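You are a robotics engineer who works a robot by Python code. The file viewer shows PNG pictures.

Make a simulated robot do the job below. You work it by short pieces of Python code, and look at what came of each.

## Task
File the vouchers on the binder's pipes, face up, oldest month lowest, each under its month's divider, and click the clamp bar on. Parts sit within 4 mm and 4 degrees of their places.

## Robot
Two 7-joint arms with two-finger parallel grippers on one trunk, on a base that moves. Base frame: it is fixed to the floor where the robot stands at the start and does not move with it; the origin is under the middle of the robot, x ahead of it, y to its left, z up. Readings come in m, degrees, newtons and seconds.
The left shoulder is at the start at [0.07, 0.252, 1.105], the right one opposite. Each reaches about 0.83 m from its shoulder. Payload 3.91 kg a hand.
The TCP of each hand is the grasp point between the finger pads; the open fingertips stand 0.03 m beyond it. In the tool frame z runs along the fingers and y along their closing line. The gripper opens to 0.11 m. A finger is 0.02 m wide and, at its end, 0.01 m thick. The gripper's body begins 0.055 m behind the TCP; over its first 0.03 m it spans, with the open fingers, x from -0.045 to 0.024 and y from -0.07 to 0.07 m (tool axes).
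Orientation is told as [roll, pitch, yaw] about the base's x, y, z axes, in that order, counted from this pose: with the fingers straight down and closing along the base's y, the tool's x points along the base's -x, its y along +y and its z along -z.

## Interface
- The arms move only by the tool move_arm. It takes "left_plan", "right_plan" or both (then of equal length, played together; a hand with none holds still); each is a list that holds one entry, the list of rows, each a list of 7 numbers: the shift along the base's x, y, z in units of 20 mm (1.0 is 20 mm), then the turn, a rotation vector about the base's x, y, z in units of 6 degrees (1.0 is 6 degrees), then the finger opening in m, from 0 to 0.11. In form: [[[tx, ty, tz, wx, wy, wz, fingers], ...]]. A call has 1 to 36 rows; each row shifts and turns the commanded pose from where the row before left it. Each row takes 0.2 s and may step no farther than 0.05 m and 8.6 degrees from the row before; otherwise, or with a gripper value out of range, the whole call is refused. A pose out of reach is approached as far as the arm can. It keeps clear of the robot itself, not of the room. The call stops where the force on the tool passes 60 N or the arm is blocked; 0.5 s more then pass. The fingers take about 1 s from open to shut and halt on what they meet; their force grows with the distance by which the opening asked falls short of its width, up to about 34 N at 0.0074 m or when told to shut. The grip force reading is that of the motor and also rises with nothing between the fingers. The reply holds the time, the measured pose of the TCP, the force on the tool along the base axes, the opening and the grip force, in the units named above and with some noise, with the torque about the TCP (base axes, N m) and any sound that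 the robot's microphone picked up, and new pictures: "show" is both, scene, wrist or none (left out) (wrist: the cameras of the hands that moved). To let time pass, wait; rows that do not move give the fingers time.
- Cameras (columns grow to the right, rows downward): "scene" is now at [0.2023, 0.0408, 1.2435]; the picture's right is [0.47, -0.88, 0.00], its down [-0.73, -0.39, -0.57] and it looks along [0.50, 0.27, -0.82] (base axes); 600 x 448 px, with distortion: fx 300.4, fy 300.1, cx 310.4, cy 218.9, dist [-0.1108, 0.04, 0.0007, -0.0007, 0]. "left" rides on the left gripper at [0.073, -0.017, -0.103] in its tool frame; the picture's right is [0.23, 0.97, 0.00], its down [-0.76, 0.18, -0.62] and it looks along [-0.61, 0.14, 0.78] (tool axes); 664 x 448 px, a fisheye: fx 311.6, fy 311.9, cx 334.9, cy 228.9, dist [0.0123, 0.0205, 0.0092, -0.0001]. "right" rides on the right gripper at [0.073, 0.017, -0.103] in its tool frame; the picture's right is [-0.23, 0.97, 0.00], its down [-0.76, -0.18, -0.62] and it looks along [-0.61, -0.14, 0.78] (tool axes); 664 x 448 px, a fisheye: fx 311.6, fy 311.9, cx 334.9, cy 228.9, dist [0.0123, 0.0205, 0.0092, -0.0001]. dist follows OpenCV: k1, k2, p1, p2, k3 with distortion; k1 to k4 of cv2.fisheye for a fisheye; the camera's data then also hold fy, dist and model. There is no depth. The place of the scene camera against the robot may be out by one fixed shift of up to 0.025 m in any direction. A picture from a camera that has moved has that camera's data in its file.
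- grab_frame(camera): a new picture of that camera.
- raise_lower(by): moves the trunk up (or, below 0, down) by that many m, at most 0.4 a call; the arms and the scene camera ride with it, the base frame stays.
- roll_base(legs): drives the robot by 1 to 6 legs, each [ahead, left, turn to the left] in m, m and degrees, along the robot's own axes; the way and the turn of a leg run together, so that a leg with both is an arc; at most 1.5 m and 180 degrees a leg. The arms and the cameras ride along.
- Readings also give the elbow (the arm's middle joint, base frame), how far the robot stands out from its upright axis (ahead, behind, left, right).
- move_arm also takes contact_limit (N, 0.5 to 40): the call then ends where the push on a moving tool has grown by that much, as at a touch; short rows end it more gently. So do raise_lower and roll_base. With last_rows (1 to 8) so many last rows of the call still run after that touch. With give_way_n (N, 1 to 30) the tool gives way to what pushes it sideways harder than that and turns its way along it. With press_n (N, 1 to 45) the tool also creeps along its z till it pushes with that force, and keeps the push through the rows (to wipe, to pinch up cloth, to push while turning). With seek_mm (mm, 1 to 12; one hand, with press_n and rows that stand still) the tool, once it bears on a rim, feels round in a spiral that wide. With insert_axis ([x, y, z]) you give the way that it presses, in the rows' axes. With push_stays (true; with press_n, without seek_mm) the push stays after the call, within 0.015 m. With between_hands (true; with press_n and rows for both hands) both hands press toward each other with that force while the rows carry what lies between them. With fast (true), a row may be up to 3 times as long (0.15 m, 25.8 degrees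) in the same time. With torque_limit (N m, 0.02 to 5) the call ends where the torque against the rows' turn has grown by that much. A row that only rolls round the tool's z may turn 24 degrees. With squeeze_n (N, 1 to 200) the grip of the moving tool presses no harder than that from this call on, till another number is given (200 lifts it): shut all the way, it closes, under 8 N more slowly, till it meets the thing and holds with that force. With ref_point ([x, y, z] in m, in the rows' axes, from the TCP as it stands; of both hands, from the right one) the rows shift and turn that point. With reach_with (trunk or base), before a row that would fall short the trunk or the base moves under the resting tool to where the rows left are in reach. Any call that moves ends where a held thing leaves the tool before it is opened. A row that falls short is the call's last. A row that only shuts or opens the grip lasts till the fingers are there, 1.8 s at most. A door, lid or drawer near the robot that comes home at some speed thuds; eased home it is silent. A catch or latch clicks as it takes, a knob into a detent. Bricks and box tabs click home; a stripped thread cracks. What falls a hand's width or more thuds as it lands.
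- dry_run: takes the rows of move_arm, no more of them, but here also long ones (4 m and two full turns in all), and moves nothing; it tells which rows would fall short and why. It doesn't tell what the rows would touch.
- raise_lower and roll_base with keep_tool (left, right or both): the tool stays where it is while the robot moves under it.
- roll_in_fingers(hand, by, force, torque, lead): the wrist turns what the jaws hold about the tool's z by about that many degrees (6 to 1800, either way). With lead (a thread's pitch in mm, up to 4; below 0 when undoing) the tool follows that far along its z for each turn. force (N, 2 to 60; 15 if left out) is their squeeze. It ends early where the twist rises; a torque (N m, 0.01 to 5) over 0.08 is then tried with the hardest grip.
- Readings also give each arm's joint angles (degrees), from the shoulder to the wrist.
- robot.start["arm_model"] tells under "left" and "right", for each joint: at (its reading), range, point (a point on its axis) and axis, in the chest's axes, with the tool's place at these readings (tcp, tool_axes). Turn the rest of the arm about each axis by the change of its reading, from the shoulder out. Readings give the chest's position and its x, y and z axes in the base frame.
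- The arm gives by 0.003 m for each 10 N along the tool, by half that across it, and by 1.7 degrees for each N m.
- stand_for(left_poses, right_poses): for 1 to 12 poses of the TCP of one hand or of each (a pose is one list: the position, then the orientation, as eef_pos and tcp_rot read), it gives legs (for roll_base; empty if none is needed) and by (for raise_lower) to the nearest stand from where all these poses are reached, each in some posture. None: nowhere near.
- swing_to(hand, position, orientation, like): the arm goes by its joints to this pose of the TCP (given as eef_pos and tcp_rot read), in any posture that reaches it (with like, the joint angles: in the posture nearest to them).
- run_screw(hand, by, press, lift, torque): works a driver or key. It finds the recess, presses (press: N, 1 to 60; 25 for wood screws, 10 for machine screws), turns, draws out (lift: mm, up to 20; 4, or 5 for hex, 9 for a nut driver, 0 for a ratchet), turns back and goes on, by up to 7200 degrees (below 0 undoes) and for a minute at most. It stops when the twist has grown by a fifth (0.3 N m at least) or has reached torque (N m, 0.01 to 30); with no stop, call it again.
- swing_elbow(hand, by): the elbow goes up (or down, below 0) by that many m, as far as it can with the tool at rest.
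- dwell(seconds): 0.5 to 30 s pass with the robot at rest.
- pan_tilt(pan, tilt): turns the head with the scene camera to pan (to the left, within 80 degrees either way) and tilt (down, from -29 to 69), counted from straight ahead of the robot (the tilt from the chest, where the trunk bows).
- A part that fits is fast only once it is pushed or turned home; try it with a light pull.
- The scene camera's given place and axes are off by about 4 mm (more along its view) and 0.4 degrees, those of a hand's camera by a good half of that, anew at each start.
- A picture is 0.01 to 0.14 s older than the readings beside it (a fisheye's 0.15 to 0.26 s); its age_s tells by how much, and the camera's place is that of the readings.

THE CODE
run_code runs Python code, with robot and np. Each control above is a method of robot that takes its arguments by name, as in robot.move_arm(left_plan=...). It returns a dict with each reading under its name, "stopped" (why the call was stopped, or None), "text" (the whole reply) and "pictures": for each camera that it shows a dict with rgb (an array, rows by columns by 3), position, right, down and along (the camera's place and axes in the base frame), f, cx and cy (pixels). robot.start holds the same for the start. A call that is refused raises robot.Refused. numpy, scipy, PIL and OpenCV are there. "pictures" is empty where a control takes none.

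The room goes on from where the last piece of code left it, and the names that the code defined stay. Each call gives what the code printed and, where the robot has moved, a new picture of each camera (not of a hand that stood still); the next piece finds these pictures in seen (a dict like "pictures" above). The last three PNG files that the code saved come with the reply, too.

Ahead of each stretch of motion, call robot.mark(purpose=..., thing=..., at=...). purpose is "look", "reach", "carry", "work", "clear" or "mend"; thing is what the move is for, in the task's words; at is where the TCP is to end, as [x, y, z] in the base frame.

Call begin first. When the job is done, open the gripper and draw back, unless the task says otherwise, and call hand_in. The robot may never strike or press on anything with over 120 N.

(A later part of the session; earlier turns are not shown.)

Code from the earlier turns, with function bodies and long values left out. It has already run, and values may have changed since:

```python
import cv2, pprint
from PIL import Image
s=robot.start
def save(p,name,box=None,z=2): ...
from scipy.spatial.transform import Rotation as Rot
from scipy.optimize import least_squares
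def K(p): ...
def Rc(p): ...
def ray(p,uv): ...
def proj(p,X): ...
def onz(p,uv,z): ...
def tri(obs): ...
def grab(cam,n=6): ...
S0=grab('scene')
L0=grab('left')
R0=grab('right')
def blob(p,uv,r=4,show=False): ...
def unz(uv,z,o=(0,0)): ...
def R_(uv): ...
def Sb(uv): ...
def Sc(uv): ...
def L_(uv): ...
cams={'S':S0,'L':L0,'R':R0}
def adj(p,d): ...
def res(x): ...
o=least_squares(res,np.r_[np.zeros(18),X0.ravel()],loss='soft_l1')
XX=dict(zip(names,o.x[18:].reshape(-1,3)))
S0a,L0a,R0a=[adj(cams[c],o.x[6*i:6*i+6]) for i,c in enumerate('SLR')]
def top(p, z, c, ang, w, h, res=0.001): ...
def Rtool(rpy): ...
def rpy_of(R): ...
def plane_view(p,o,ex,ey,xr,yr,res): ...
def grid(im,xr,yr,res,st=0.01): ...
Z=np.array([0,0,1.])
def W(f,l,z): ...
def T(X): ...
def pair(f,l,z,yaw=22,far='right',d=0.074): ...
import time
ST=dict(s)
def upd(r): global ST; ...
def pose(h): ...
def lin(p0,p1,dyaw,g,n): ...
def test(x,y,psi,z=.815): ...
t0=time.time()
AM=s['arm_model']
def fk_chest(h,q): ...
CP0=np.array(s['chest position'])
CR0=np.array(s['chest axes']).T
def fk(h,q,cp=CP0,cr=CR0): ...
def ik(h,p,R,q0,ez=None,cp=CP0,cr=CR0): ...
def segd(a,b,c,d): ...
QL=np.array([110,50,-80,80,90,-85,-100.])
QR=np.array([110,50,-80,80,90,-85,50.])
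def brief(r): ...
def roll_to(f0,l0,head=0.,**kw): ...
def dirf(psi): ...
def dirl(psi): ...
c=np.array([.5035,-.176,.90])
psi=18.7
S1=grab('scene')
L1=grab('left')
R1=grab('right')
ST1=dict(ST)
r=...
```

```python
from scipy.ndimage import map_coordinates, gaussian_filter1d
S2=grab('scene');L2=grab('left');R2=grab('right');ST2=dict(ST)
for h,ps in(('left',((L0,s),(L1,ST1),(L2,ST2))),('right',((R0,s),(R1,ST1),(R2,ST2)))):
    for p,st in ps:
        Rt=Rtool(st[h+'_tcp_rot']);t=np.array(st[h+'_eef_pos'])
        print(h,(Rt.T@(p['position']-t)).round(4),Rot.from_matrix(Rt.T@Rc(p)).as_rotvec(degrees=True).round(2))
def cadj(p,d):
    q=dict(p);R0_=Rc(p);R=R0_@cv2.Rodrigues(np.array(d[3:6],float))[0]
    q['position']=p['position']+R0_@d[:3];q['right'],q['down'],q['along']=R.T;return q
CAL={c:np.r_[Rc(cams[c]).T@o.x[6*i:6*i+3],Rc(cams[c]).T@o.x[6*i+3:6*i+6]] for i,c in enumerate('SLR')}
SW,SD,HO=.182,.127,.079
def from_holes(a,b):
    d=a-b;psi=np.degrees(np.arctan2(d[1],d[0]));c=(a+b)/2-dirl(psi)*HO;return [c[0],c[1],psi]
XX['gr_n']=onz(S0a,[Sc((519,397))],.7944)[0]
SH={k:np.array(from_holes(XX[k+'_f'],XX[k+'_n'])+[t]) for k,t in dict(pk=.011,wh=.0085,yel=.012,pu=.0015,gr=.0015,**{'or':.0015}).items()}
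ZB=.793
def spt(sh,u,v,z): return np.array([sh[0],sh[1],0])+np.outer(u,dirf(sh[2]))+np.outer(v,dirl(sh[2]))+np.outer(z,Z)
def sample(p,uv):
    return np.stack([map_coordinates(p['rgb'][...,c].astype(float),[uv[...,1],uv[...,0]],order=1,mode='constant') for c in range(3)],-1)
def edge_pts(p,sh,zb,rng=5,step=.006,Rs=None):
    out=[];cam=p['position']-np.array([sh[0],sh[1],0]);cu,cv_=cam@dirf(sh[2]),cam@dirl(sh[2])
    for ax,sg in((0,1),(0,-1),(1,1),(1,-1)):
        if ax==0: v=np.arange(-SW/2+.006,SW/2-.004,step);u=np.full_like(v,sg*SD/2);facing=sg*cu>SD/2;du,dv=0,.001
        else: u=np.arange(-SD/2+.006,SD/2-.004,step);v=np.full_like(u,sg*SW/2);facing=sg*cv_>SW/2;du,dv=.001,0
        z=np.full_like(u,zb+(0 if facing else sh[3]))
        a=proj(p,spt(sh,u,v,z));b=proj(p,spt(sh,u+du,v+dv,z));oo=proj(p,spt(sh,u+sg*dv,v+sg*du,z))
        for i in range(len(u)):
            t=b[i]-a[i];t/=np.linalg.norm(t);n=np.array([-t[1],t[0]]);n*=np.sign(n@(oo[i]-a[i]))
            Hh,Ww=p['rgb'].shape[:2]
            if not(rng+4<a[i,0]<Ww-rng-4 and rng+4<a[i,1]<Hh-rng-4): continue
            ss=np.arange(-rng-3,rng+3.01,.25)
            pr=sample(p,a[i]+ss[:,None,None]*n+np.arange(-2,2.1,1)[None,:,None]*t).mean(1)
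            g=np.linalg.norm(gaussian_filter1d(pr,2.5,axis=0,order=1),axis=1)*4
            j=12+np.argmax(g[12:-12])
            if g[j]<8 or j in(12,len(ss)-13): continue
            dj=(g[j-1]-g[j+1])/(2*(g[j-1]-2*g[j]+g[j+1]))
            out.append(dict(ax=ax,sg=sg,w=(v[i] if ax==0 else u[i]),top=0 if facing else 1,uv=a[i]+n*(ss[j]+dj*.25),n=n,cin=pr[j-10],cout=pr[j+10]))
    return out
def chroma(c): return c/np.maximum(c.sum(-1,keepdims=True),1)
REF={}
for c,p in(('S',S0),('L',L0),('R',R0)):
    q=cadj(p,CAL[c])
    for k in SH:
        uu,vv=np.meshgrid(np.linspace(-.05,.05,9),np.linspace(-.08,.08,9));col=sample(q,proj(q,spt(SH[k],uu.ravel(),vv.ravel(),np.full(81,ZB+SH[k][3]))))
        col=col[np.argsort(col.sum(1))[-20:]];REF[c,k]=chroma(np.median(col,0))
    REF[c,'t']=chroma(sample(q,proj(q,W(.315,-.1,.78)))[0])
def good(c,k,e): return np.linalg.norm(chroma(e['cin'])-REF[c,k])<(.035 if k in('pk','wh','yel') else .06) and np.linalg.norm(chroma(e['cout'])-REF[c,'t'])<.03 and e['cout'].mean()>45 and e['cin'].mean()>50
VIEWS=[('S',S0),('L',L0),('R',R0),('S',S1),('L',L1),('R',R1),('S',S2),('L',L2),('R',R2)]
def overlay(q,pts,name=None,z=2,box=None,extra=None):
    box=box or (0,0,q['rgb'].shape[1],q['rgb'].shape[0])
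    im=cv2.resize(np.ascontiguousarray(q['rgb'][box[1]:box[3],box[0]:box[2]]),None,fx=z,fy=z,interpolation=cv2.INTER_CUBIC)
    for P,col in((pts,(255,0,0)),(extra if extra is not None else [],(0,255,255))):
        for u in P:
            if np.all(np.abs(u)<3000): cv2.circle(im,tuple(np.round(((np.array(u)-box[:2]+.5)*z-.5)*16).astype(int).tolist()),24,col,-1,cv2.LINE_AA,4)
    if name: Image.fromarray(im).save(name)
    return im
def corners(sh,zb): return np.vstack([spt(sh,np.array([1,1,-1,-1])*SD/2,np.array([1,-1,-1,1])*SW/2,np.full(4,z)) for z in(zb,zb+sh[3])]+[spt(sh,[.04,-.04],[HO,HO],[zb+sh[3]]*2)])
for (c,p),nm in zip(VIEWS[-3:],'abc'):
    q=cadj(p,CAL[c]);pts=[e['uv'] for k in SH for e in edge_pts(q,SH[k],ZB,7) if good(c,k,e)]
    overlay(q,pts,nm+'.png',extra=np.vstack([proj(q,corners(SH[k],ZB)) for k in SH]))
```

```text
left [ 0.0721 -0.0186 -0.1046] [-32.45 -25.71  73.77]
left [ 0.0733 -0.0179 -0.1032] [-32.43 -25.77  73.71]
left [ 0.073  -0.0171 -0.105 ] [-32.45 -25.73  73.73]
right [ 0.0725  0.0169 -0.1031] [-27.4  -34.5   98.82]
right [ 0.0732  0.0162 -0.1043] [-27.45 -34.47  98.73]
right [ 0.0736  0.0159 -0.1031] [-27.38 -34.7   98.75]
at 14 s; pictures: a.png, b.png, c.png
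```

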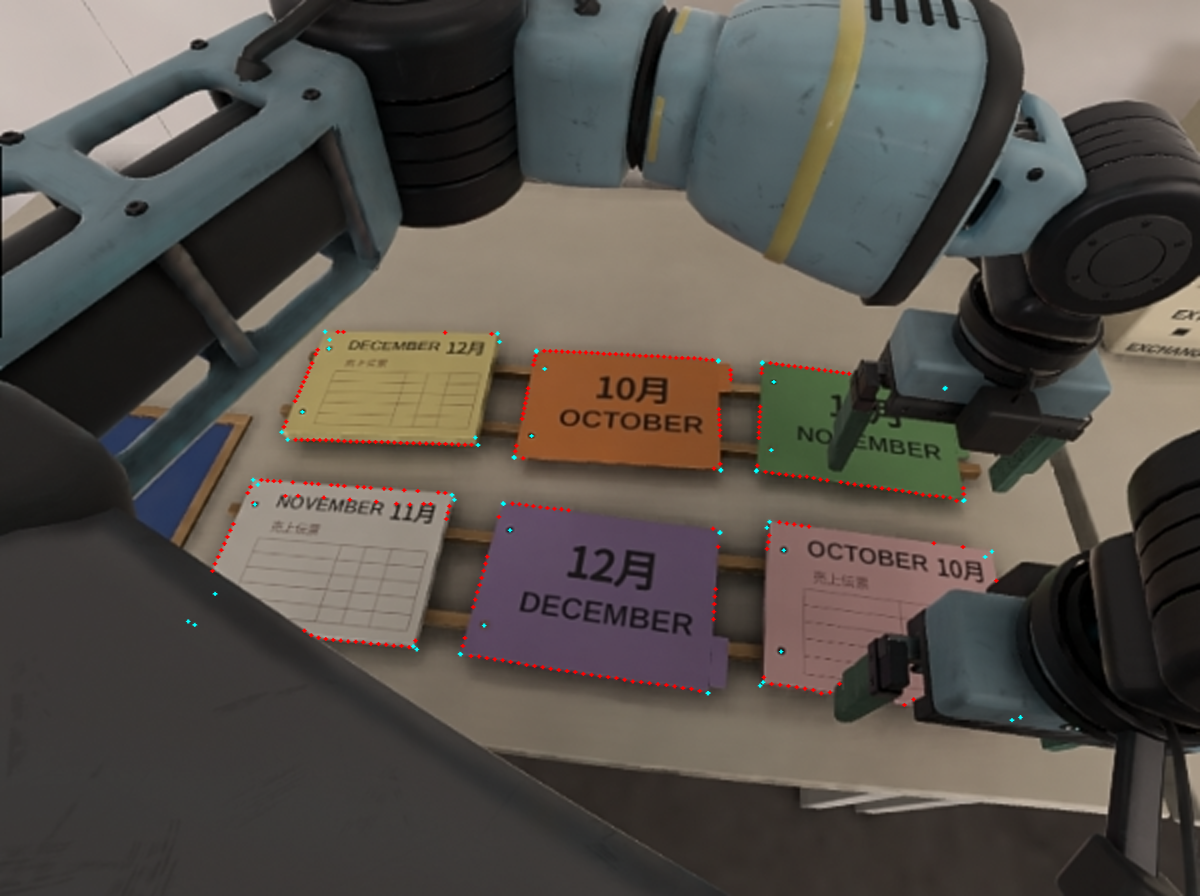

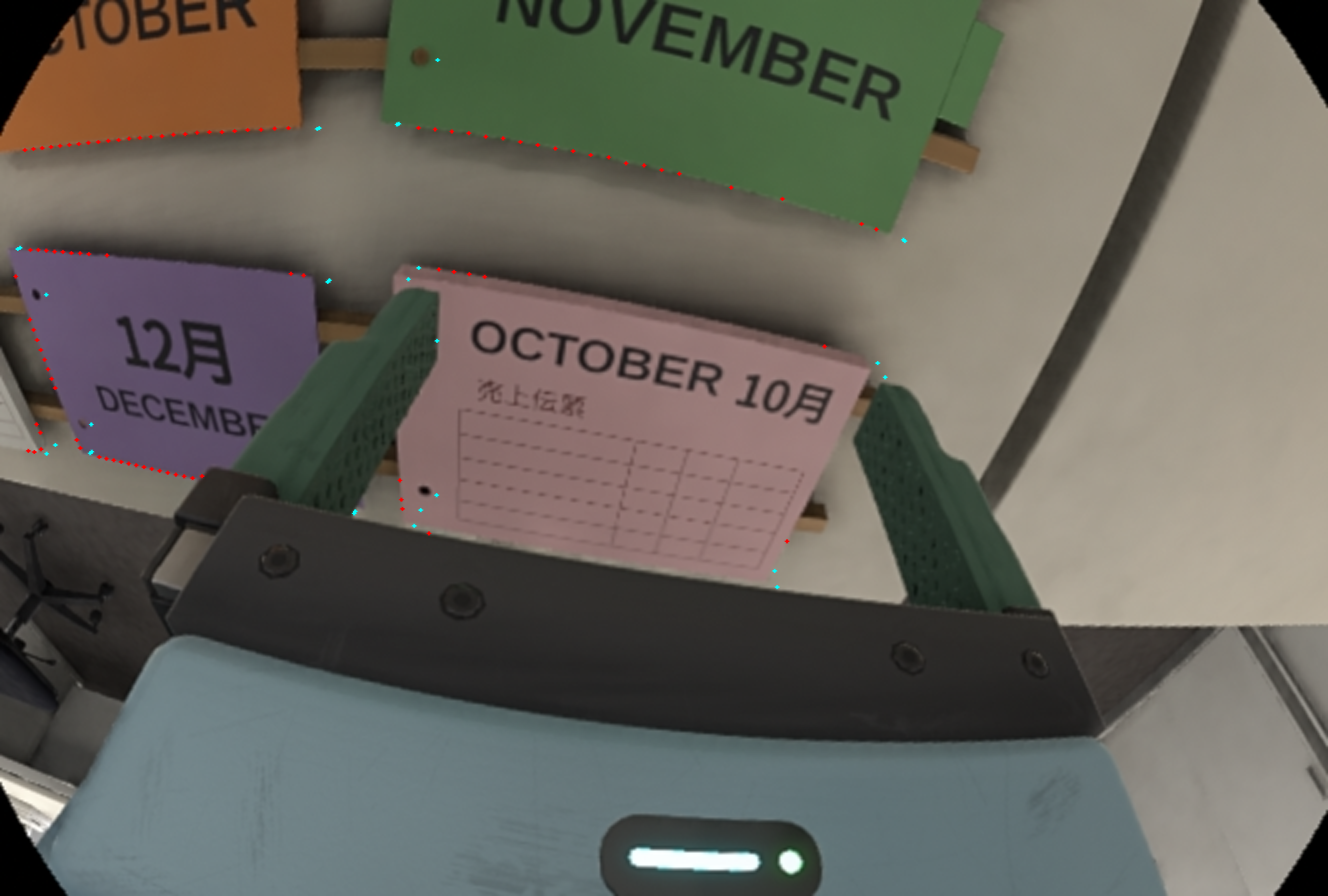

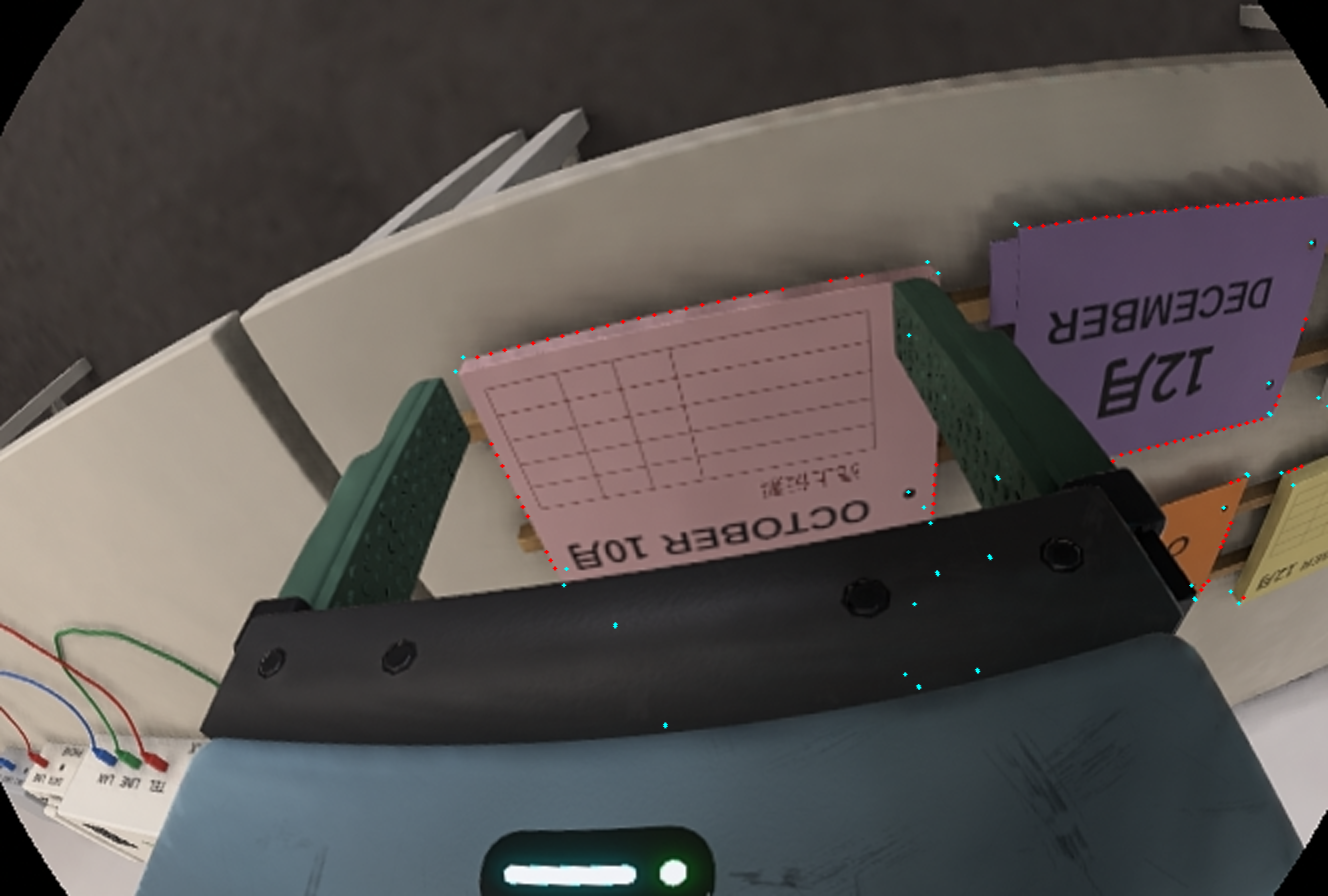

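```python
HN={'L':'left','R':'right'}
NOM={}
for c,ps in(('L',((L0,s),(L1,ST1),(L2,ST2))),('R',((R0,s),(R1,ST1),(R2,ST2)))):
    h=HN[c];Rm=Rot.from_matrix([Rtool(st[h+'_tcp_rot']).T@Rc(p) for p,st in ps]).mean().as_matrix()
    NOM[c]=(np.array([.073,-.017 if c=='L' else .017,-.103]),Rm)
def toolcam(c,p):
    q=dict(p);q['position']=NOM[c][0];q['right'],q['down'],q['along']=NOM[c][1].T;return q
def tool_from_cam(c,p):
    R=Rc(p)@NOM[c][1].T;return p['position']-R@NOM[c][0],R
FING=[]
for c,p,y,pp in(('L',L0,-1,[(168,519),(273,517)]),('L',L0,1,[(88,644),(212,642)]),('R',R0,-1,[(149,585),(266,582)]),('R',R0,1,[(130,609),(255,608)])):
    h=HN[c];Rt=Rtool(s[h+'_tcp_rot']);t=np.array(s[h+'_eef_pos'])
    for (a,b),sx in zip(pp,(-1,1)):
        FING.append((c,sx,y,proj(p,t+Rt@[-.03+a*.00016,y*.055,-.07+b*.00016])[0]))
keys=list(SH)
DV=np.zeros((len(VIEWS),6));ZT=.026;FW=.01
def pack(): return np.r_[CAL['S'],CAL['L'],CAL['R'],np.concatenate([SH[k] for k in keys]),ZB,SW,SD,HO,ZT,FW,DV.ravel()]
def unpack(x):
    global ZB,SW,SD,HO,ZT,FW,DV
    for i,c in enumerate('SLR'): CAL[c]=x[6*i:6*i+6]
    for i,k in enumerate(keys): SH[k]=x[18+4*i:22+4*i]
    ZB,SW,SD,HO,ZT,FW=x[42:48];DV=x[48:].reshape(-1,6)
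def vcam(i): c,p=VIEWS[i];return cadj(p,CAL[c]+DV[i])
GONE={}
def collect(rng):
    D=[];Hs=[]
    for i,(c,p) in enumerate(VIEWS):
        q=vcam(i)
        for k in keys:
            if i>=GONE.get(k,99): continue
            E=[e for e in edge_pts(q,SH[k],ZB,rng) if good(c,k,e) and not(k in('or','pu','gr') and e['ax']==1 and e['sg']==-1 and abs(e['w']-{'or':.042,'gr':0,'pu':-.042}[k])<.028)]
            if len(E)>3:
                D.append((i,k,*[np.array([e[n] for e in E]) for n in('ax','sg','w','top','uv','n')]))
            for sg in(1,-1):
                u=proj(q,spt(SH[k],[sg*.04],[HO],[ZB+SH[k][3]]))[0];dist=np.linalg.norm(spt(SH[k],[sg*.04],[HO],[ZB])[0]-q['position']);rr=int(311*.0032/dist+3.5)
                if not(14<u[0]<p['rgb'].shape[1]-14 and 14<u[1]<434): continue
                ring=sample(q,u+rr*np.c_[np.cos(np.arange(12)*.52),np.sin(np.arange(12)*.52)])
                if np.median(np.linalg.norm(chroma(ring)-REF[c,k],axis=1))>.03 or ring.mean()<55: continue
                try: b=blob(q,u,rr)
                except Exception: continue
                if np.linalg.norm(b-u)<2 and sample(q,b[None])[0].mean()<.55*np.median(ring): Hs.append((i,k,sg,b))
    return D,Hs
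def res2(x):
    unpack(x);r=[];C=[vcam(i) for i in range(len(VIEWS))]
    for i,k,ax,sg,w,tp,uv,n in D:
        u=np.where(ax==0,sg*SD/2,w);v=np.where(ax==0,w,sg*SW/2)
        r.append(((proj(C[i],spt(SH[k],u,v,ZB+tp*SH[k][3]))-uv)*n).sum(1)/.5)
    for i,k,sg,b in Hs: r.append((proj(C[i],spt(SH[k],[sg*.04],[HO],[ZB+SH[k][3]]))[0]-b)/.25)
    for c,sx,y,uv in FING: r.append((proj(cadj(toolcam(c,L0),CAL[c]),[sx*FW,y*.055,ZT])[0]-uv)/1.)
    r.append(CAL['S']/([.012]*3+[.007]*3));r.append(CAL['L']/([.0025]*3+[.004]*3));r.append(CAL['R']/([.0025]*3+[.004]*3))
    r.append((DV/([.001]*3+[.002]*3)).ravel())
    return np.concatenate(r)
CAL['L']=CAL['L']+np.r_[-.004,0,0,0,0,0]
def ba(rngs):
    global D,Hs
    for rng in rngs:
        D,Hs=collect(rng);oo=least_squares(res2,pack(),loss='cauchy',f_scale=1.5,x_scale='jac',max_nfev=15);unpack(oo.x);print(len(oo.fun),np.median(abs(oo.fun)),len(Hs))
    print({c:v.round(4) for c,v in CAL.items()});print(np.round([ZB,SW,SD,HO,ZT,FW],4));print(DV.round(4))
    for k in keys: print(k,T([*SH[k][:2],0]).round(4),SH[k].round(4))
ba((6,3))
for i,nm in zip((-3,-2,-1),'abc'):
    q=vcam(i);c=VIEWS[i][0];pts=[u for d in D if d[0]==len(VIEWS)+i for u in d[6]]
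    ex=np.vstack([proj(q,corners(SH[k],ZB)) for k in SH])
    if c!='S': ex=np.vstack([ex,proj(cadj(toolcam(c,L0),CAL[c]),[[a*FW,b*.055,ZT] for a in(1,-1) for b in(1,-1)])])
    if c!='S': overlay(q,pts,nm+'.png',extra=ex)
for c,p in(('L',L2),('R',R2)): t,R=tool_from_cam(c,p);print(T(t).round(4),rpy_of(R).round(2))
```

```text
2374 0.19170536986552134 36
2745 0.17867343981763353 49
{'S': array([-0.0031, -0.0041,  0.009 , -0.0029, -0.0015,  0.0061]), 'L': array([ 0.0021,  0.0001, -0.0008,  0.0002,  0.0026,  0.002 ]), 'R': array([0.0006, 0.0013, 0.002 , 0.0006, 0.0042, 0.0011])}
[0.7947 0.1816 0.1276 0.0789 0.0262 0.0094]
[[ 0.0004  0.0001  0.      0.0003 -0.0006 -0.0002]
 [ 0.0003 -0.0004  0.0003 -0.0003  0.0002 -0.001 ]
 [-0.0006  0.0004 -0.0005  0.0002  0.0007  0.0002]
 [-0.0001 -0.     -0.     -0.0002  0.0002  0.0004]
 [ 0.0001 -0.0003  0.0002  0.0006  0.0006  0.0002]
 [ 0.0009  0.     -0.0005  0.0007 -0.0012  0.0003]
 [-0.0002 -0.0001  0.     -0.0003  0.0003  0.0002]
 [ 0.0012 -0.0004 -0.0003  0.0005  0.0004  0.0016]
 [-0.0001 -0.0004 -0.0002 -0.0005  0.0011 -0.0001]]
pk [ 0.4023 -0.3494  0.    ] [ 5.03900e-01 -1.73300e-01  1.86105e+01  8.90000e-03]
wh [0.4051 0.0904 0.    ] [3.41700e-01 2.35600e-01 2.37368e+01 7.10000e-03]
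yel [0.5843 0.0893 0.    ] [5.08400e-01 3.01700e-01 2.56586e+01 1.11000e-02]
pu [ 0.4036 -0.1293  0.    ] [4.22600e-01 3.12000e-02 1.96986e+01 7.00000e-04]
gr [ 0.5817 -0.3498  0.    ] [ 6.70300e-01 -1.06400e-01  1.80746e+01  7.00000e-04]
or [ 0.5831 -0.1303  0.    ] [5.89400e-01 9.76000e-02 2.36977e+01 9.00000e-04]
[ 0.487  -0.3568  0.9013] [ 1.0000e-02 -4.0000e-01 -1.6129e+02]
[ 0.315  -0.3483  0.8997] [ 0.19  0.04 18.67]
at 14 s; pictures: b.png, c.png
```

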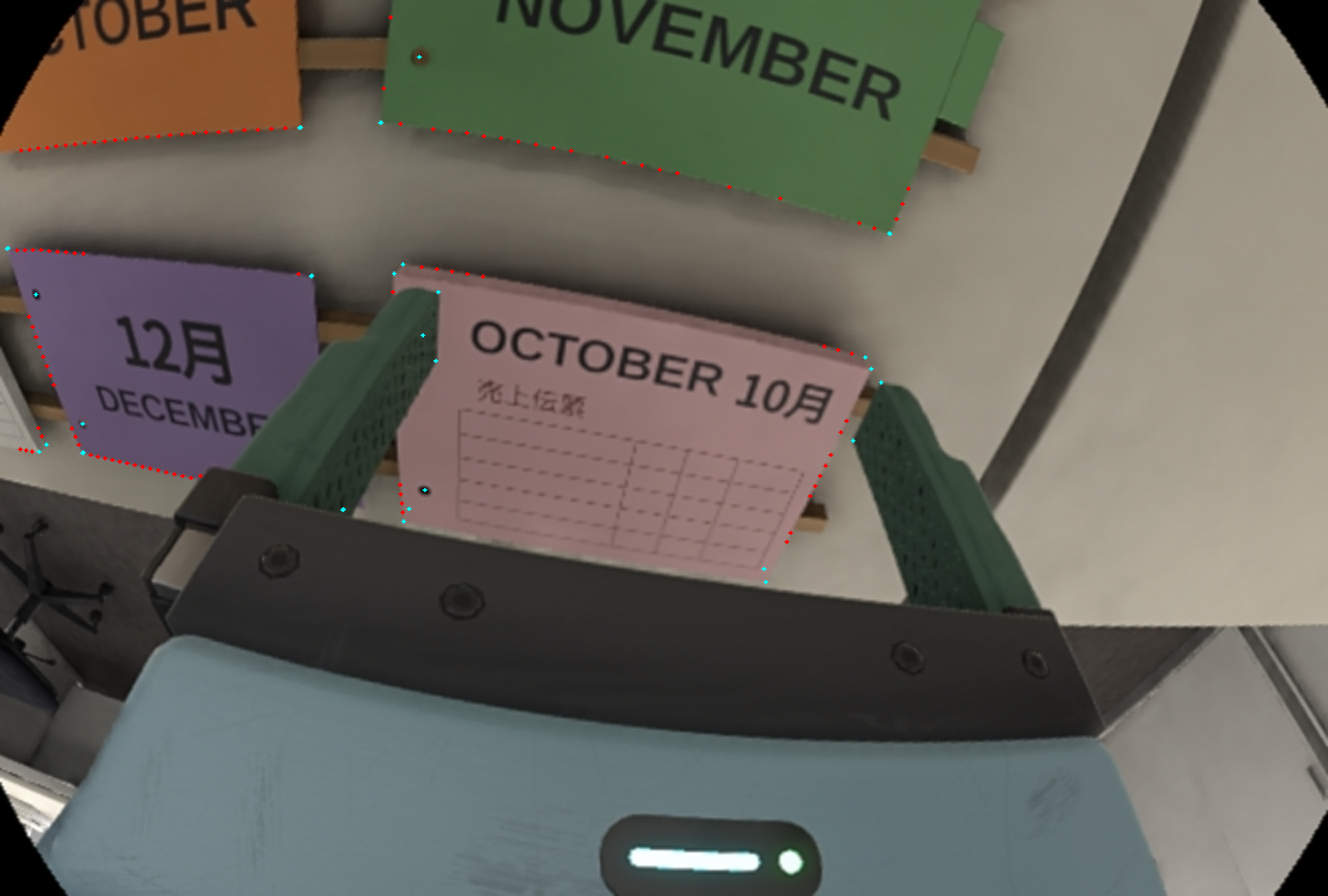

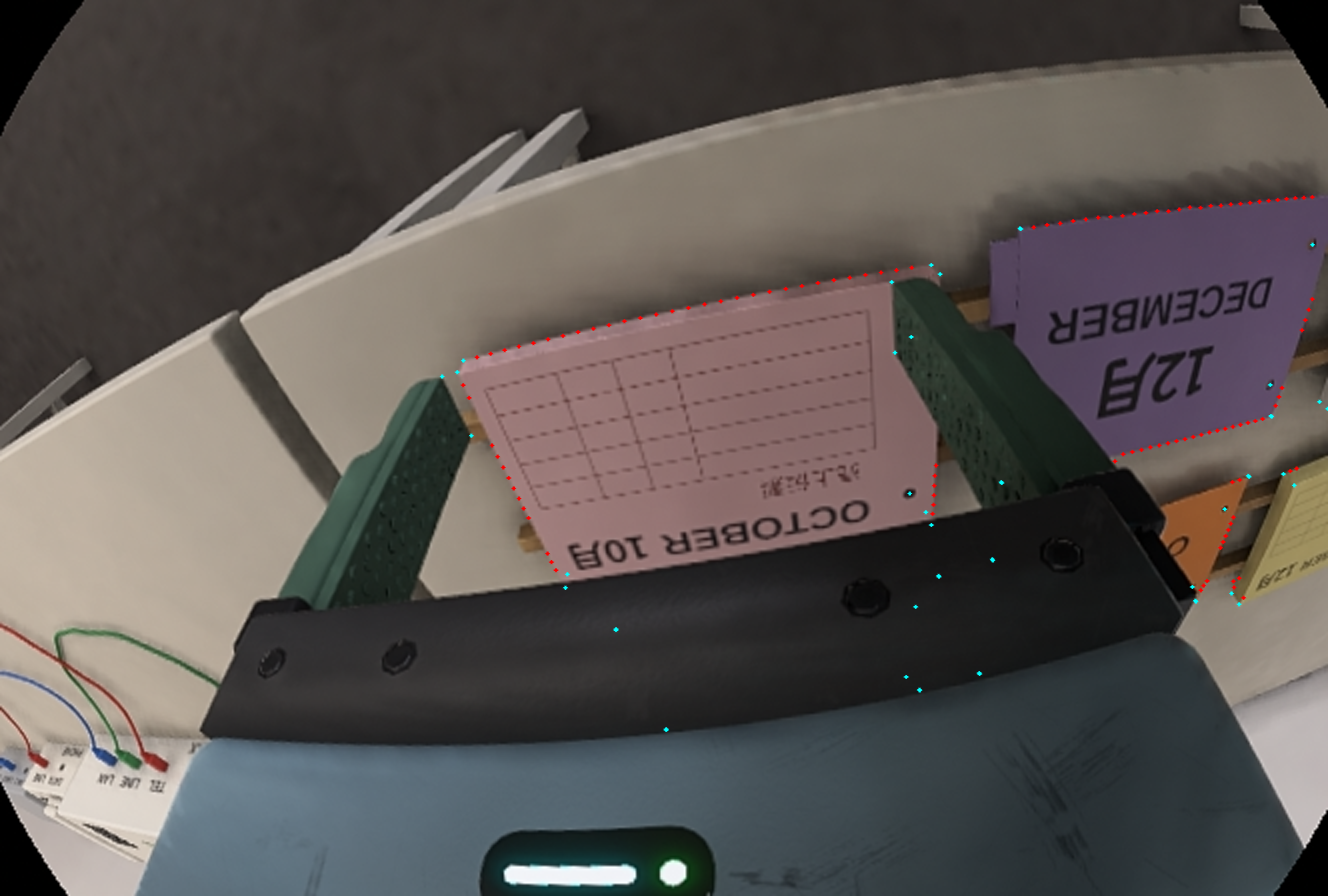

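```python
CMD={'left':(np.array([.5035,-.176,.90])+dirf(18.7)*.086,Rtool([0,0,18.7-180])),'right':(np.array([.5035,-.176,.90])-dirf(18.7)*.086,Rtool([0,0,18.7]))}
def ease(n):
    t=np.arange(n+1)/n;return t if n<3 else .35*t+.65*(3*t**2-2*t**3)
def curve(pts,n,rad=.02):
    pts=[np.array(p,float) for p in pts];out=[pts[0]]
    for a,b,c in zip(pts,pts[1:],pts[2:]):
        la,lc=np.linalg.norm(a-b),np.linalg.norm(c-b)
        if la<1e-6 or lc<1e-6: continue
        p=b+(a-b)*min(.5,rad/la);q=b+(c-b)*min(.5,rad/lc)
        out+=[(1-t)**2*p+2*t*(1-t)*b+t*t*q for t in np.linspace(0,1,9)]
    out=np.array(out+[pts[-1]]);sl=np.r_[0,np.cumsum(np.linalg.norm(np.diff(out,axis=0),axis=1)+1e-9)]
    return np.stack([np.interp(ease(n)*sl[-1],sl,out[:,i]) for i in range(3)],1)
def rows_for(h,way,R1,g,n,rad=.02):
    p0,R0_=CMD[h];P=curve([p0]+list(way),n,rad);rv=Rot.from_matrix(R1@R0_.T).as_rotvec(degrees=True);e=np.diff(ease(n))
    return [[*map(float,(P[i+1]-P[i])/.02),*map(float,rv*e[i]/6),g] for i in range(n)]
G=.06
def both(way,psi,n,dry=False,rad=.02,**kw):
    # way: list of (centre xyz, half distance)
    plan={};new={}
    for h,sg in(('left',1),('right',-1)):
        w=[np.array(c)+sg*dirf(psi)*d for c,d in way];R=Rtool([0,0,psi-180*(sg>0)])
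        plan[h+'_plan']=[rows_for(h,w,R,G,n,rad)];new[h]=(w[-1],R)
    if dry: return robot.dry_run(**plan)['text']
    r=robot.move_arm(**plan,**kw);CMD.update(new);brief(r);return r
def look(n=4):
    global Ln,Rn,MEAS
    Ln,Rn=grab('left',n),grab('right',n);MEAS={}
    for c,p in(('L',Ln),('R',Rn)):
        t,R=tool_from_cam(c,p);h=HN[c];MEAS[h]=(t,R)
        print(' ',h,'by cam',T(t).round(4),rpy_of(R).round(2),'minus cmd mm',(T(t-CMD[h][0])*1000).round(1))
sh=SH['pk'];cg=np.array([sh[0],sh[1],ZB-.002+ZT])
way=[(cg+Z*.03,.080),(cg,.078)]
print(both(way,sh[2],6,dry=True))
robot.mark(purpose='reach',thing='October vouchers',at=list(map(float,cg+dirf(sh[2])*.074)))
r=both(way,sh[2],6);look()
```

```text
every row is in reach
t 15.5 stopped: None base [0.0791, -0.1122, -0.1] chest [0.1321, -0.1139, 1.114]
  left T [ 0.479  -0.3545  0.8188] [-0.1, 0.2, -161.3] F [-0.1 -0.2  0.2] M [ 0.04 -0.01  0.02] g 0.06 [115.1, 4.5, -101.2, 81.3, 87.3, -78.1, -83.9]
  right T [ 0.3259 -0.3448  0.8196] [0.3, 0.1, 18.7] F [ 0.3 -0.8 -0.5] M [-0.02 -0.01  0.  ] g 0.0595 [116.4, 28.6, -106.1, 126.8, 77.3, -77.6, 81.3]
  {"left joints allow a turn about the tool's z of": [80.0, -260.0], "right joints allow a turn about the tool's z of": [90.0, -250.0]}
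  left by cam [ 0.4791 -0.353   0.8201] [-8.000e-02  1.900e-01 -1.613e+02] minus cmd mm [-1.   1.   1.3]
  right by cam [ 0.3247 -0.3463  0.8189] [ 0.16  0.12 18.7 ] minus cmd mm [ 0.3 -1.5  0. ]
at 15 s; pictures: scene, right, left
```

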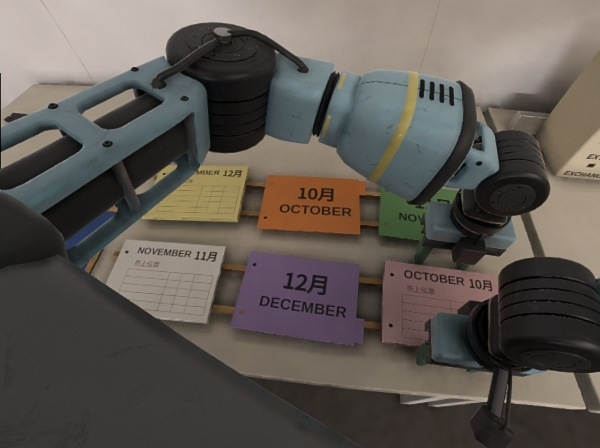

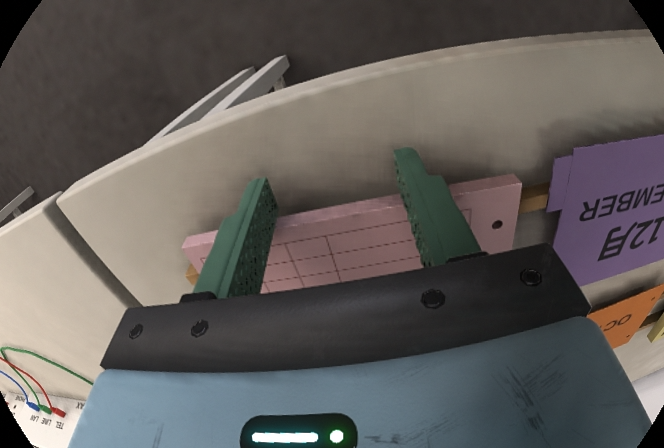

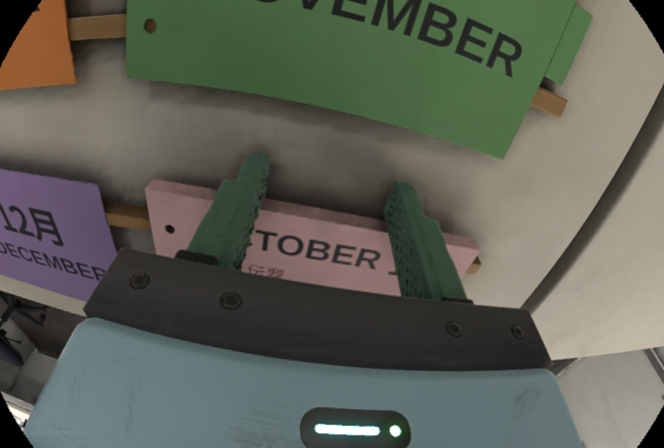

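```python
def addviews(*vs):
    global DV
    VIEWS.extend(vs);DV=np.vstack([DV,np.zeros((len(vs),6))])
addviews(('L',Ln),('R',Rn));ba((4,))
GONE['pk']=len(VIEWS)
def mid(): return list(map(float,(CMD['left'][0]-CMD['right'][0])/2))
robot.mark(purpose='reach',thing='October vouchers',at=list(map(float,cg+dirf(sh[2])*.074)))
r=both([(cg,.074)],sh[2],6,between_hands=True,press_n=10,ref_point=mid());look()
print(r['text'])
```

```text
2754 0.1817172334130986 51
{'S': array([-0.0035, -0.0039,  0.0089, -0.0027, -0.0011,  0.0059]), 'L': array([ 0.0022, -0.0001, -0.0009, -0.0007,  0.002 ,  0.002 ]), 'R': array([ 0.0007,  0.0012,  0.0017, -0.0003,  0.0035,  0.001 ])}
[0.7946 0.1816 0.1276 0.0789 0.0262 0.0094]
[[ 0.0004  0.      0.0001  0.0002 -0.0006 -0.0003]
 [ 0.0003 -0.0007  0.0003  0.0001  0.0006 -0.0013]
 [-0.0007  0.0003 -0.0005  0.0006  0.0011  0.    ]
 [-0.0001 -0.0001 -0.     -0.0002  0.0002  0.0004]
 [ 0.0001 -0.0005  0.0002  0.0012  0.0008 -0.0001]
 [ 0.0007 -0.     -0.0005  0.0012 -0.0006  0.0001]
 [-0.0002 -0.     -0.     -0.0002  0.0002  0.0002]
 [ 0.001  -0.0001 -0.0002  0.001   0.0012  0.0015]
 [-0.0001 -0.0005 -0.0001 -0.0001  0.0014 -0.0002]
 [ 0.0022 -0.0008 -0.0003 -0.0014 -0.0009  0.0007]
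 [ 0.0004  0.0001 -0.0007 -0.0018 -0.001   0.0005]]
pk [ 0.4021 -0.3494  0.    ] [ 5.03700e-01 -1.73300e-01  1.86367e+01  9.00000e-03]
wh [0.4049 0.0905 0.    ] [3.41500e-01 2.35600e-01 2.37401e+01 7.00000e-03]
yel [0.5841 0.0893 0.    ] [5.0820e-01 3.0160e-01 2.5656e+01 1.1000e-02]
pu [ 0.4034 -0.1293  0.    ] [4.22400e-01 3.13000e-02 1.97202e+01 7.00000e-04]
gr [ 0.5815 -0.3498  0.    ] [ 6.70200e-01 -1.06500e-01  1.80835e+01  8.00000e-04]
or [ 0.5829 -0.1302  0.    ] [5.89200e-01 9.76000e-02 2.37149e+01 1.00000e-03]
t 16.8 stopped: None base [0.0791, -0.1122, -0.1] chest [0.1321, -0.114, 1.1141]
  left T [ 0.4756 -0.3514  0.821 ] [-0.1, 1.1, -160.9] F [12.1 -0.5  0.2] M [-0.01 -0.2  -0.01] g 0.06 [115.3, 4.8, -101.3, 82.8, 86.3, -78.2, -82.2]
  right T [ 0.3299 -0.3454  0.8193] [0.3, 0.9, 19.0] F [-12.1   0.3   2.5] M [0.   0.19 0.04] g 0.0595 [116.4, 28.3, -105.7, 125.5, 78.7, -77.7, 79.8]
  {"left joints allow a turn about the tool's z of": [90.0, -250.0], "right joints allow a turn about the tool's z of": [90.0, -250.0]}
  left by cam [ 0.4758 -0.352   0.8209] [-1.3000e-01  1.0100e+00 -1.6101e+02] minus cmd mm [-0.3  1.8  2. ]
  right by cam [ 0.3301 -0.3466  0.8188] [ 0.22  0.91 18.91] minus cmd mm [ 1.7 -1.5 -0.1]
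t: 16.8
left_eef_pos: [0.5726, -0.1476, 0.821]
left_tcp_rot: [-0.1, 1.1, -160.9]
left_contact_force: [11.4, 4.1, 0.2]
left_ft_torque: [0.07, -0.19, -0.01]
left_grip_width: 0.06
left_grip_force: 0.1
left_joint angles: [115.3, 4.8, -101.3, 82.8, 86.3, -78.2, -82.2]
left_elbow: [0.4826, 0.1396, 1.0719]
right_eef_pos: [0.4353, -0.1967, 0.8193]
right_tcp_rot: [0.3, 0.9, 19.0]
right_contact_force: [-11.3, -4.2, 2.5]
right_ft_torque: [-0.07, 0.18, 0.04]
right_grip_width: 0.0595
right_grip_force: 0.0
right_joint angles: [116.4, 28.3, -105.7, 125.5, 78.7, -77.7, 79.8]
right_elbow: [0.4563, -0.4979, 1.0794]
left joints allow a turn about the tool's z of: [90.0, -250.0]
right joints allow a turn about the tool's z of: [90.0, -250.0]
trunk travel left (down, up): [-0.37, 0.145]
robot x, y, heading: [0.0791, -0.1122, -0.1]
stands out: [0.583, 0.301, 0.318, 0.452]
chest position: [0.1321, -0.114, 1.1141]
chest axes: [[0.8712, 0.0013, -0.4909], [-0.0015, 1.0, 0.0001], [0.4909, 0.0006, 0.8712]]
head pan, tilt: [28.0, 55.3]
at 17 s; pictures: scene, right, left
```

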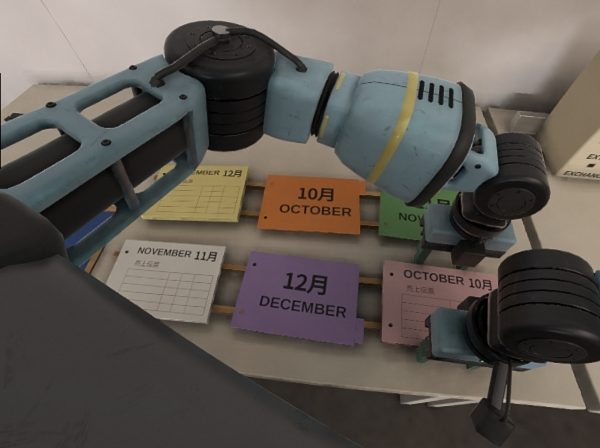

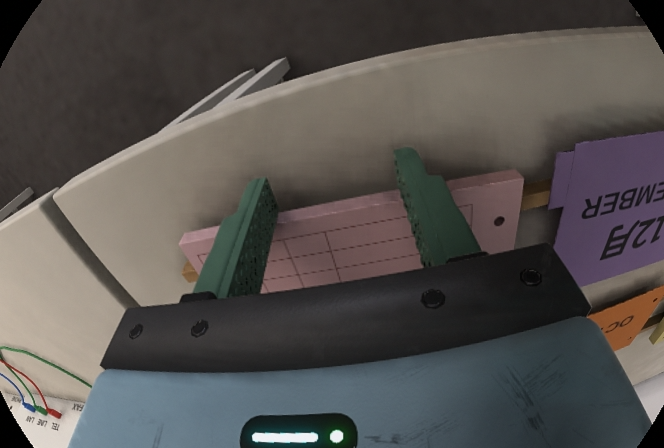

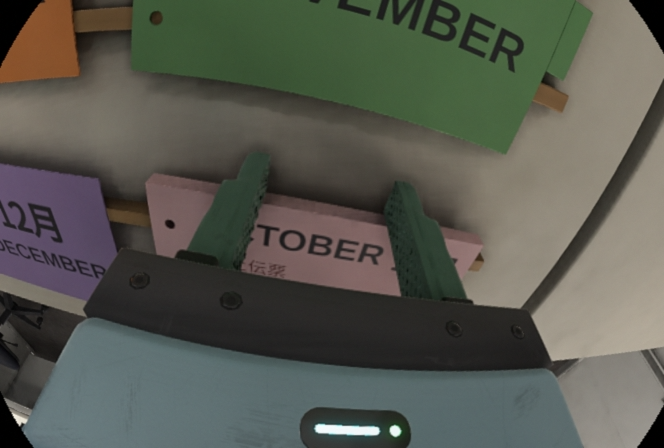

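```python
print('foot',T(onz(cadj(R2,CAL['R']),[(621,4),(622,12)],0.03)))
print('chair',T(onz(cadj(L2,CAL['L']),[(20,297),(53,295),(40,332),(19,263),(55,350),(25,343)],0.05)))
print('table left end',T(onz(cadj(L0,CAL['L']),[(622,5),(600,130),(545,283)],0.78)))
robot.mark(purpose='carry',thing='October vouchers',at=list(map(float,W(.53,.348,.815))))
r=both([(cg+Z*.05,.074)],sh[2],5,between_hands=True,press_n=10,ref_point=mid());look()
save(Ln,'a.png',(0,180,200,448),4)
```

```text
foot [[0.32476918 0.68112813 0.03      ]
 [0.35264057 0.68761093 0.03      ]]
chair [[-1.2979561   1.84958876  0.05      ]
 [-1.1162419   1.36162756  0.05      ]
 [-1.8627006   1.9932951   0.05      ]
 [-0.83675555  1.52930011  0.05      ]
 [-2.20554112  2.01433704  0.05      ]
 [-2.32067299  2.54263728  0.05      ]]
table left end [[0.35974289 0.76049429 0.78      ]
 [0.57164278 0.76335472 0.78      ]
 [0.97263586 0.75714272 0.78      ]]
t 18.2 stopped: None base [0.0791, -0.1122, -0.1] chest [0.1321, -0.1138, 1.1141]
  left T [ 0.4775 -0.3517  0.8687] [-0.2, 0.9, -161.1] F [ 9.8 -0.9 -1.2] M [-0.04 -0.2  -0.03] g 0.06 [119.1, 5.7, -97.5, 84.8, 89.5, -82.7, -82.0]
  right T [ 0.3289 -0.3464  0.8695] [0.2, 0.9, 18.9] F [-9.8  0.3 -0.1] M [0.01 0.17 0.06] g 0.0595 [120.8, 29.2, -100.6, 127.7, 85.7, -81.4, 79.8]
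  {"left joints allow a turn about the tool's z of": [90.0, -250.0], "right joints allow a turn about the tool's z of": [90.0, -250.0]}
  left by cam [ 0.4765 -0.3522  0.8708] [-9.0000e-02  8.5000e-01 -1.6109e+02] minus cmd mm [0.4 1.5 2. ]
  right by cam [ 0.329  -0.3458  0.8689] [ 0.17  0.89 18.95] minus cmd mm [ 0.6 -0.8  0.1]
at 18 s; pictures: scene, right, left, a.png
```

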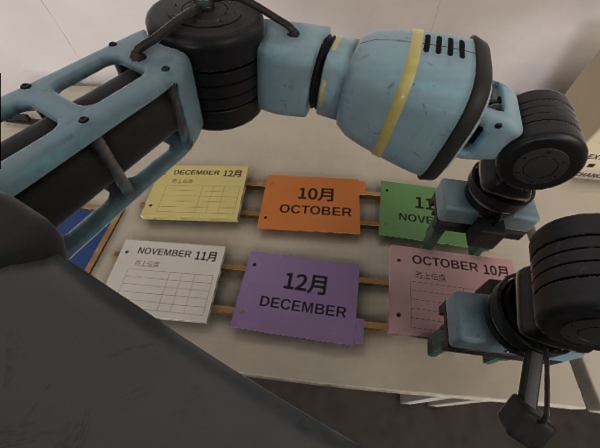

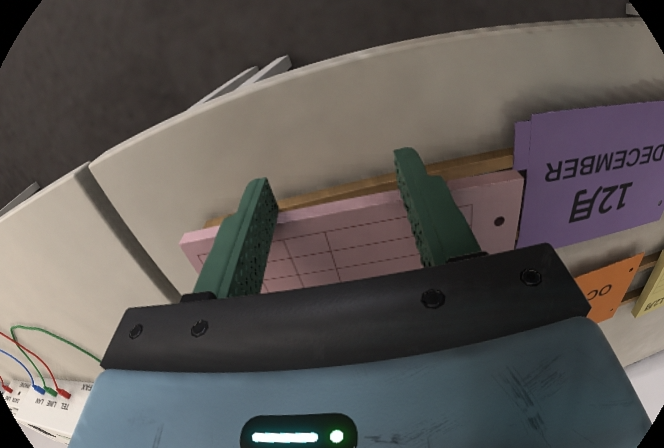

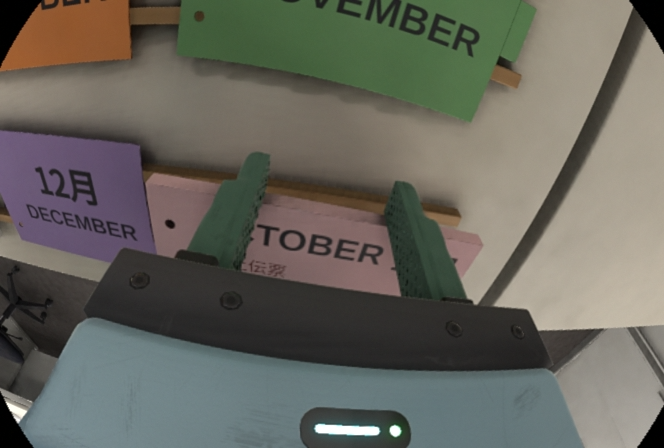

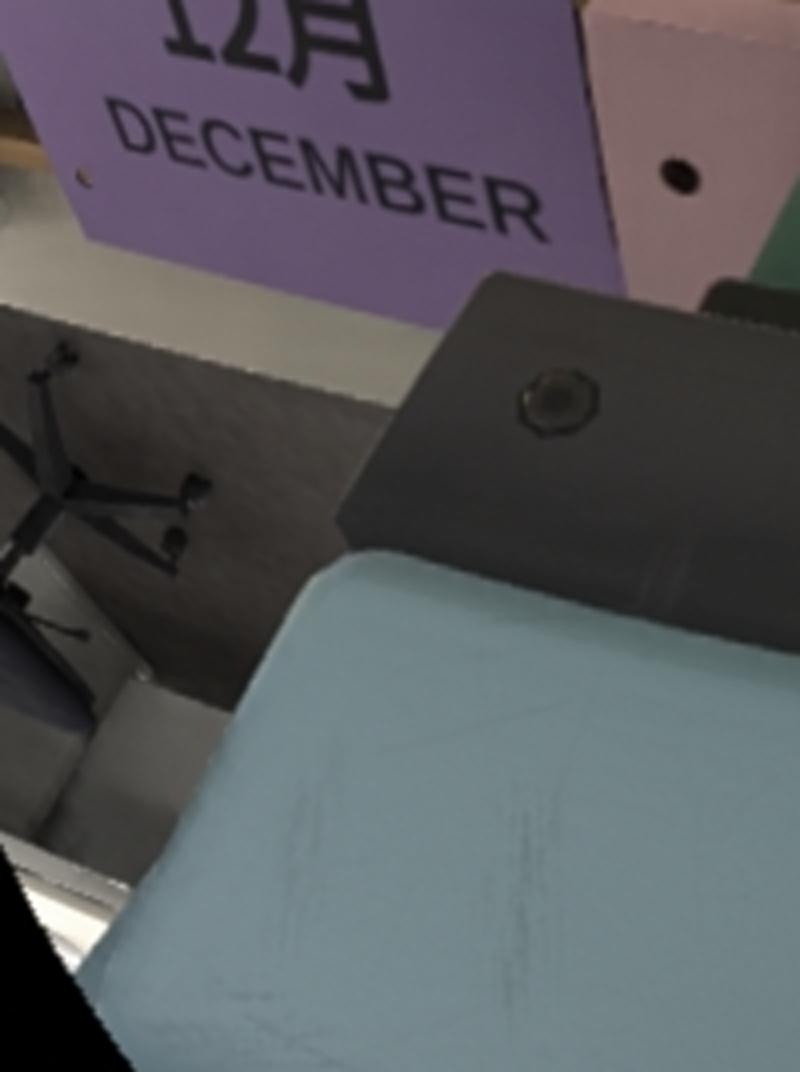

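```python
def roll(f0,l0,**kw):
    b0=ST['robot x, y, heading'];r=roll_to(f0,l0,**kw);brief(r);b1=ST['robot x, y, heading']
    Rz=Rot.from_euler('z',b1[2]-b0[2],degrees=True).as_matrix()
    for h in CMD: CMD[h]=(Rz@(CMD[h][0]-[b0[0],b0[1],0])+[b1[0],b1[1],0],Rz@CMD[h][1])
    return r
addviews(('L',Ln),('R',Rn))
r=roll(.03,.36);look();S3=grab('scene');L3,R3=Ln,Rn
print(both([(W(.456,.325,cg[2]+.05),.074)],22.6,7,dry=True))
```

```text
t 35.7 stopped: None base [-0.1158, 0.356, -0.6] chest [-0.0571, 0.3536, 1.1155]
  left T [0.4737 0.1477 0.8697] [-0.1, 0.9, -161.7] F [ 9.9 -0.6 -0.8] M [ 0.   -0.18  0.  ] g 0.06 [119.1, 5.7, -97.5, 84.7, 89.5, -82.8, -82.0]
  right T [0.3276 0.156  0.8695] [0.2, 0.7, 18.4] F [-10.3   1.4  -0.9] M [0.01 0.18 0.03] g 0.0595 [120.8, 29.2, -100.6, 127.7, 85.7, -81.4, 79.8]
  left by cam [0.4738 0.1461 0.8701] [-6.0000e-02  9.0000e-01 -1.6159e+02] minus cmd mm [ 5.  -3.4  1.3]
  right by cam [0.3261 0.1553 0.8685] [ 0.12  0.8  18.32] minus cmd mm [ 4.9 -4.2 -0.4]
every row is in reach
at 36 s; pictures: scene, right, left
```

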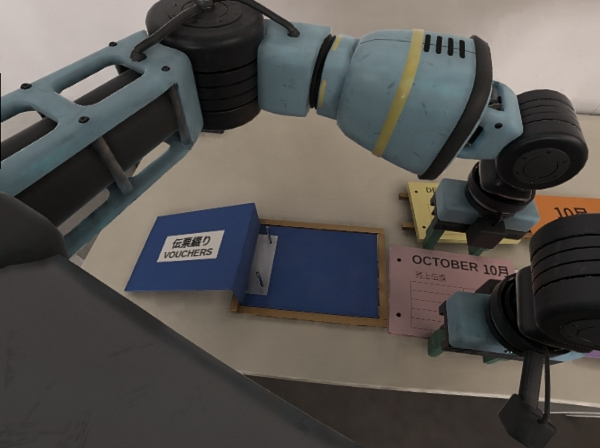

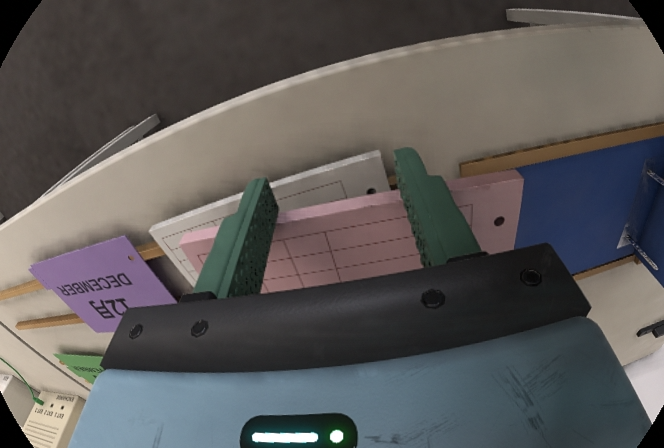

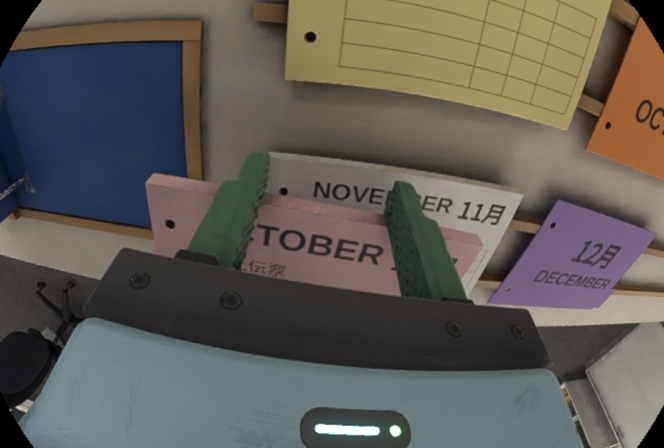

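```python
dd=np.mean([MEAS[h][0]-CMD[h][0] for h in CMD],0)*[1,1,0]
for h in CMD: CMD[h]=(CMD[h][0]+dd,CMD[h][1])
addviews(('S',S3),('L',L3),('R',R3));ba((5,3))
save(S3,'a.png',(225,205,305,315),11)
save(R3,'b.png',(584,150,664,280),9)
```

```text
3156 0.17793948600561393 54
3406 0.17957732386395914 58
{'S': array([-0.0036, -0.0039,  0.0084, -0.0028, -0.0019,  0.0049]), 'L': array([ 0.0022, -0.0003, -0.0012, -0.0011,  0.0026,  0.0018]), 'R': array([0.0004, 0.0011, 0.0019, 0.0003, 0.0052, 0.0007])}
[0.7948 0.1817 0.1276 0.079  0.0264 0.0095]
[[ 0.0003  0.0002 -0.      0.0002 -0.0006 -0.0002]
 [ 0.0008 -0.0009 -0.0003  0.0007  0.0007 -0.0018]
 [-0.0007  0.0004 -0.0008  0.0001  0.0006 -0.0004]
 [-0.0002 -0.     -0.     -0.0002  0.0002  0.0005]
 [ 0.0006 -0.0006 -0.0003  0.0017  0.001  -0.0007]
 [ 0.0009  0.0001 -0.0007  0.0006 -0.0012 -0.0003]
 [-0.0002 -0.     -0.     -0.0003  0.0002  0.0002]
 [ 0.0004  0.0001 -0.0002  0.0011  0.0012  0.001 ]
 [ 0.0002 -0.0004 -0.0005 -0.0005  0.0008 -0.0007]
 [ 0.0016 -0.0005 -0.0003 -0.0008 -0.0008  0.0001]
 [ 0.0006  0.0003 -0.001  -0.0006 -0.0003 -0.0004]
 [ 0.0004 -0.0012  0.001   0.      0.0004  0.0008]
 [-0.0002 -0.0025  0.0024 -0.0003  0.      0.0006]
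 [ 0.0001 -0.0002  0.0001  0.0001  0.0001 -0.0001]
 [ 0.0003 -0.0006 -0.0004 -0.0007  0.0001  0.001 ]
 [-0.0009  0.0004  0.0004  0.0009  0.0007  0.0019]]
pk [ 0.402 -0.349  0.   ] [ 5.03500e-01 -1.73000e-01  1.87063e+01  9.00000e-03]
wh [0.4043 0.0911 0.    ] [3.40700e-01 2.35900e-01 2.37796e+01 7.00000e-03]
yel [0.5836 0.0901 0.    ] [5.07400e-01 3.02200e-01 2.56922e+01 1.11000e-02]
pu [ 0.4031 -0.1288  0.    ] [4.22000e-01 3.15000e-02 1.97871e+01 6.00000e-04]
gr [ 0.5815 -0.3493  0.    ] [ 6.70000e-01 -1.06000e-01  1.81329e+01  7.00000e-04]
or [ 0.5827 -0.1295  0.    ] [5.88800e-01 9.82000e-02 2.37619e+01 9.00000e-04]
at 36 s; pictures: a.png, b.png
```

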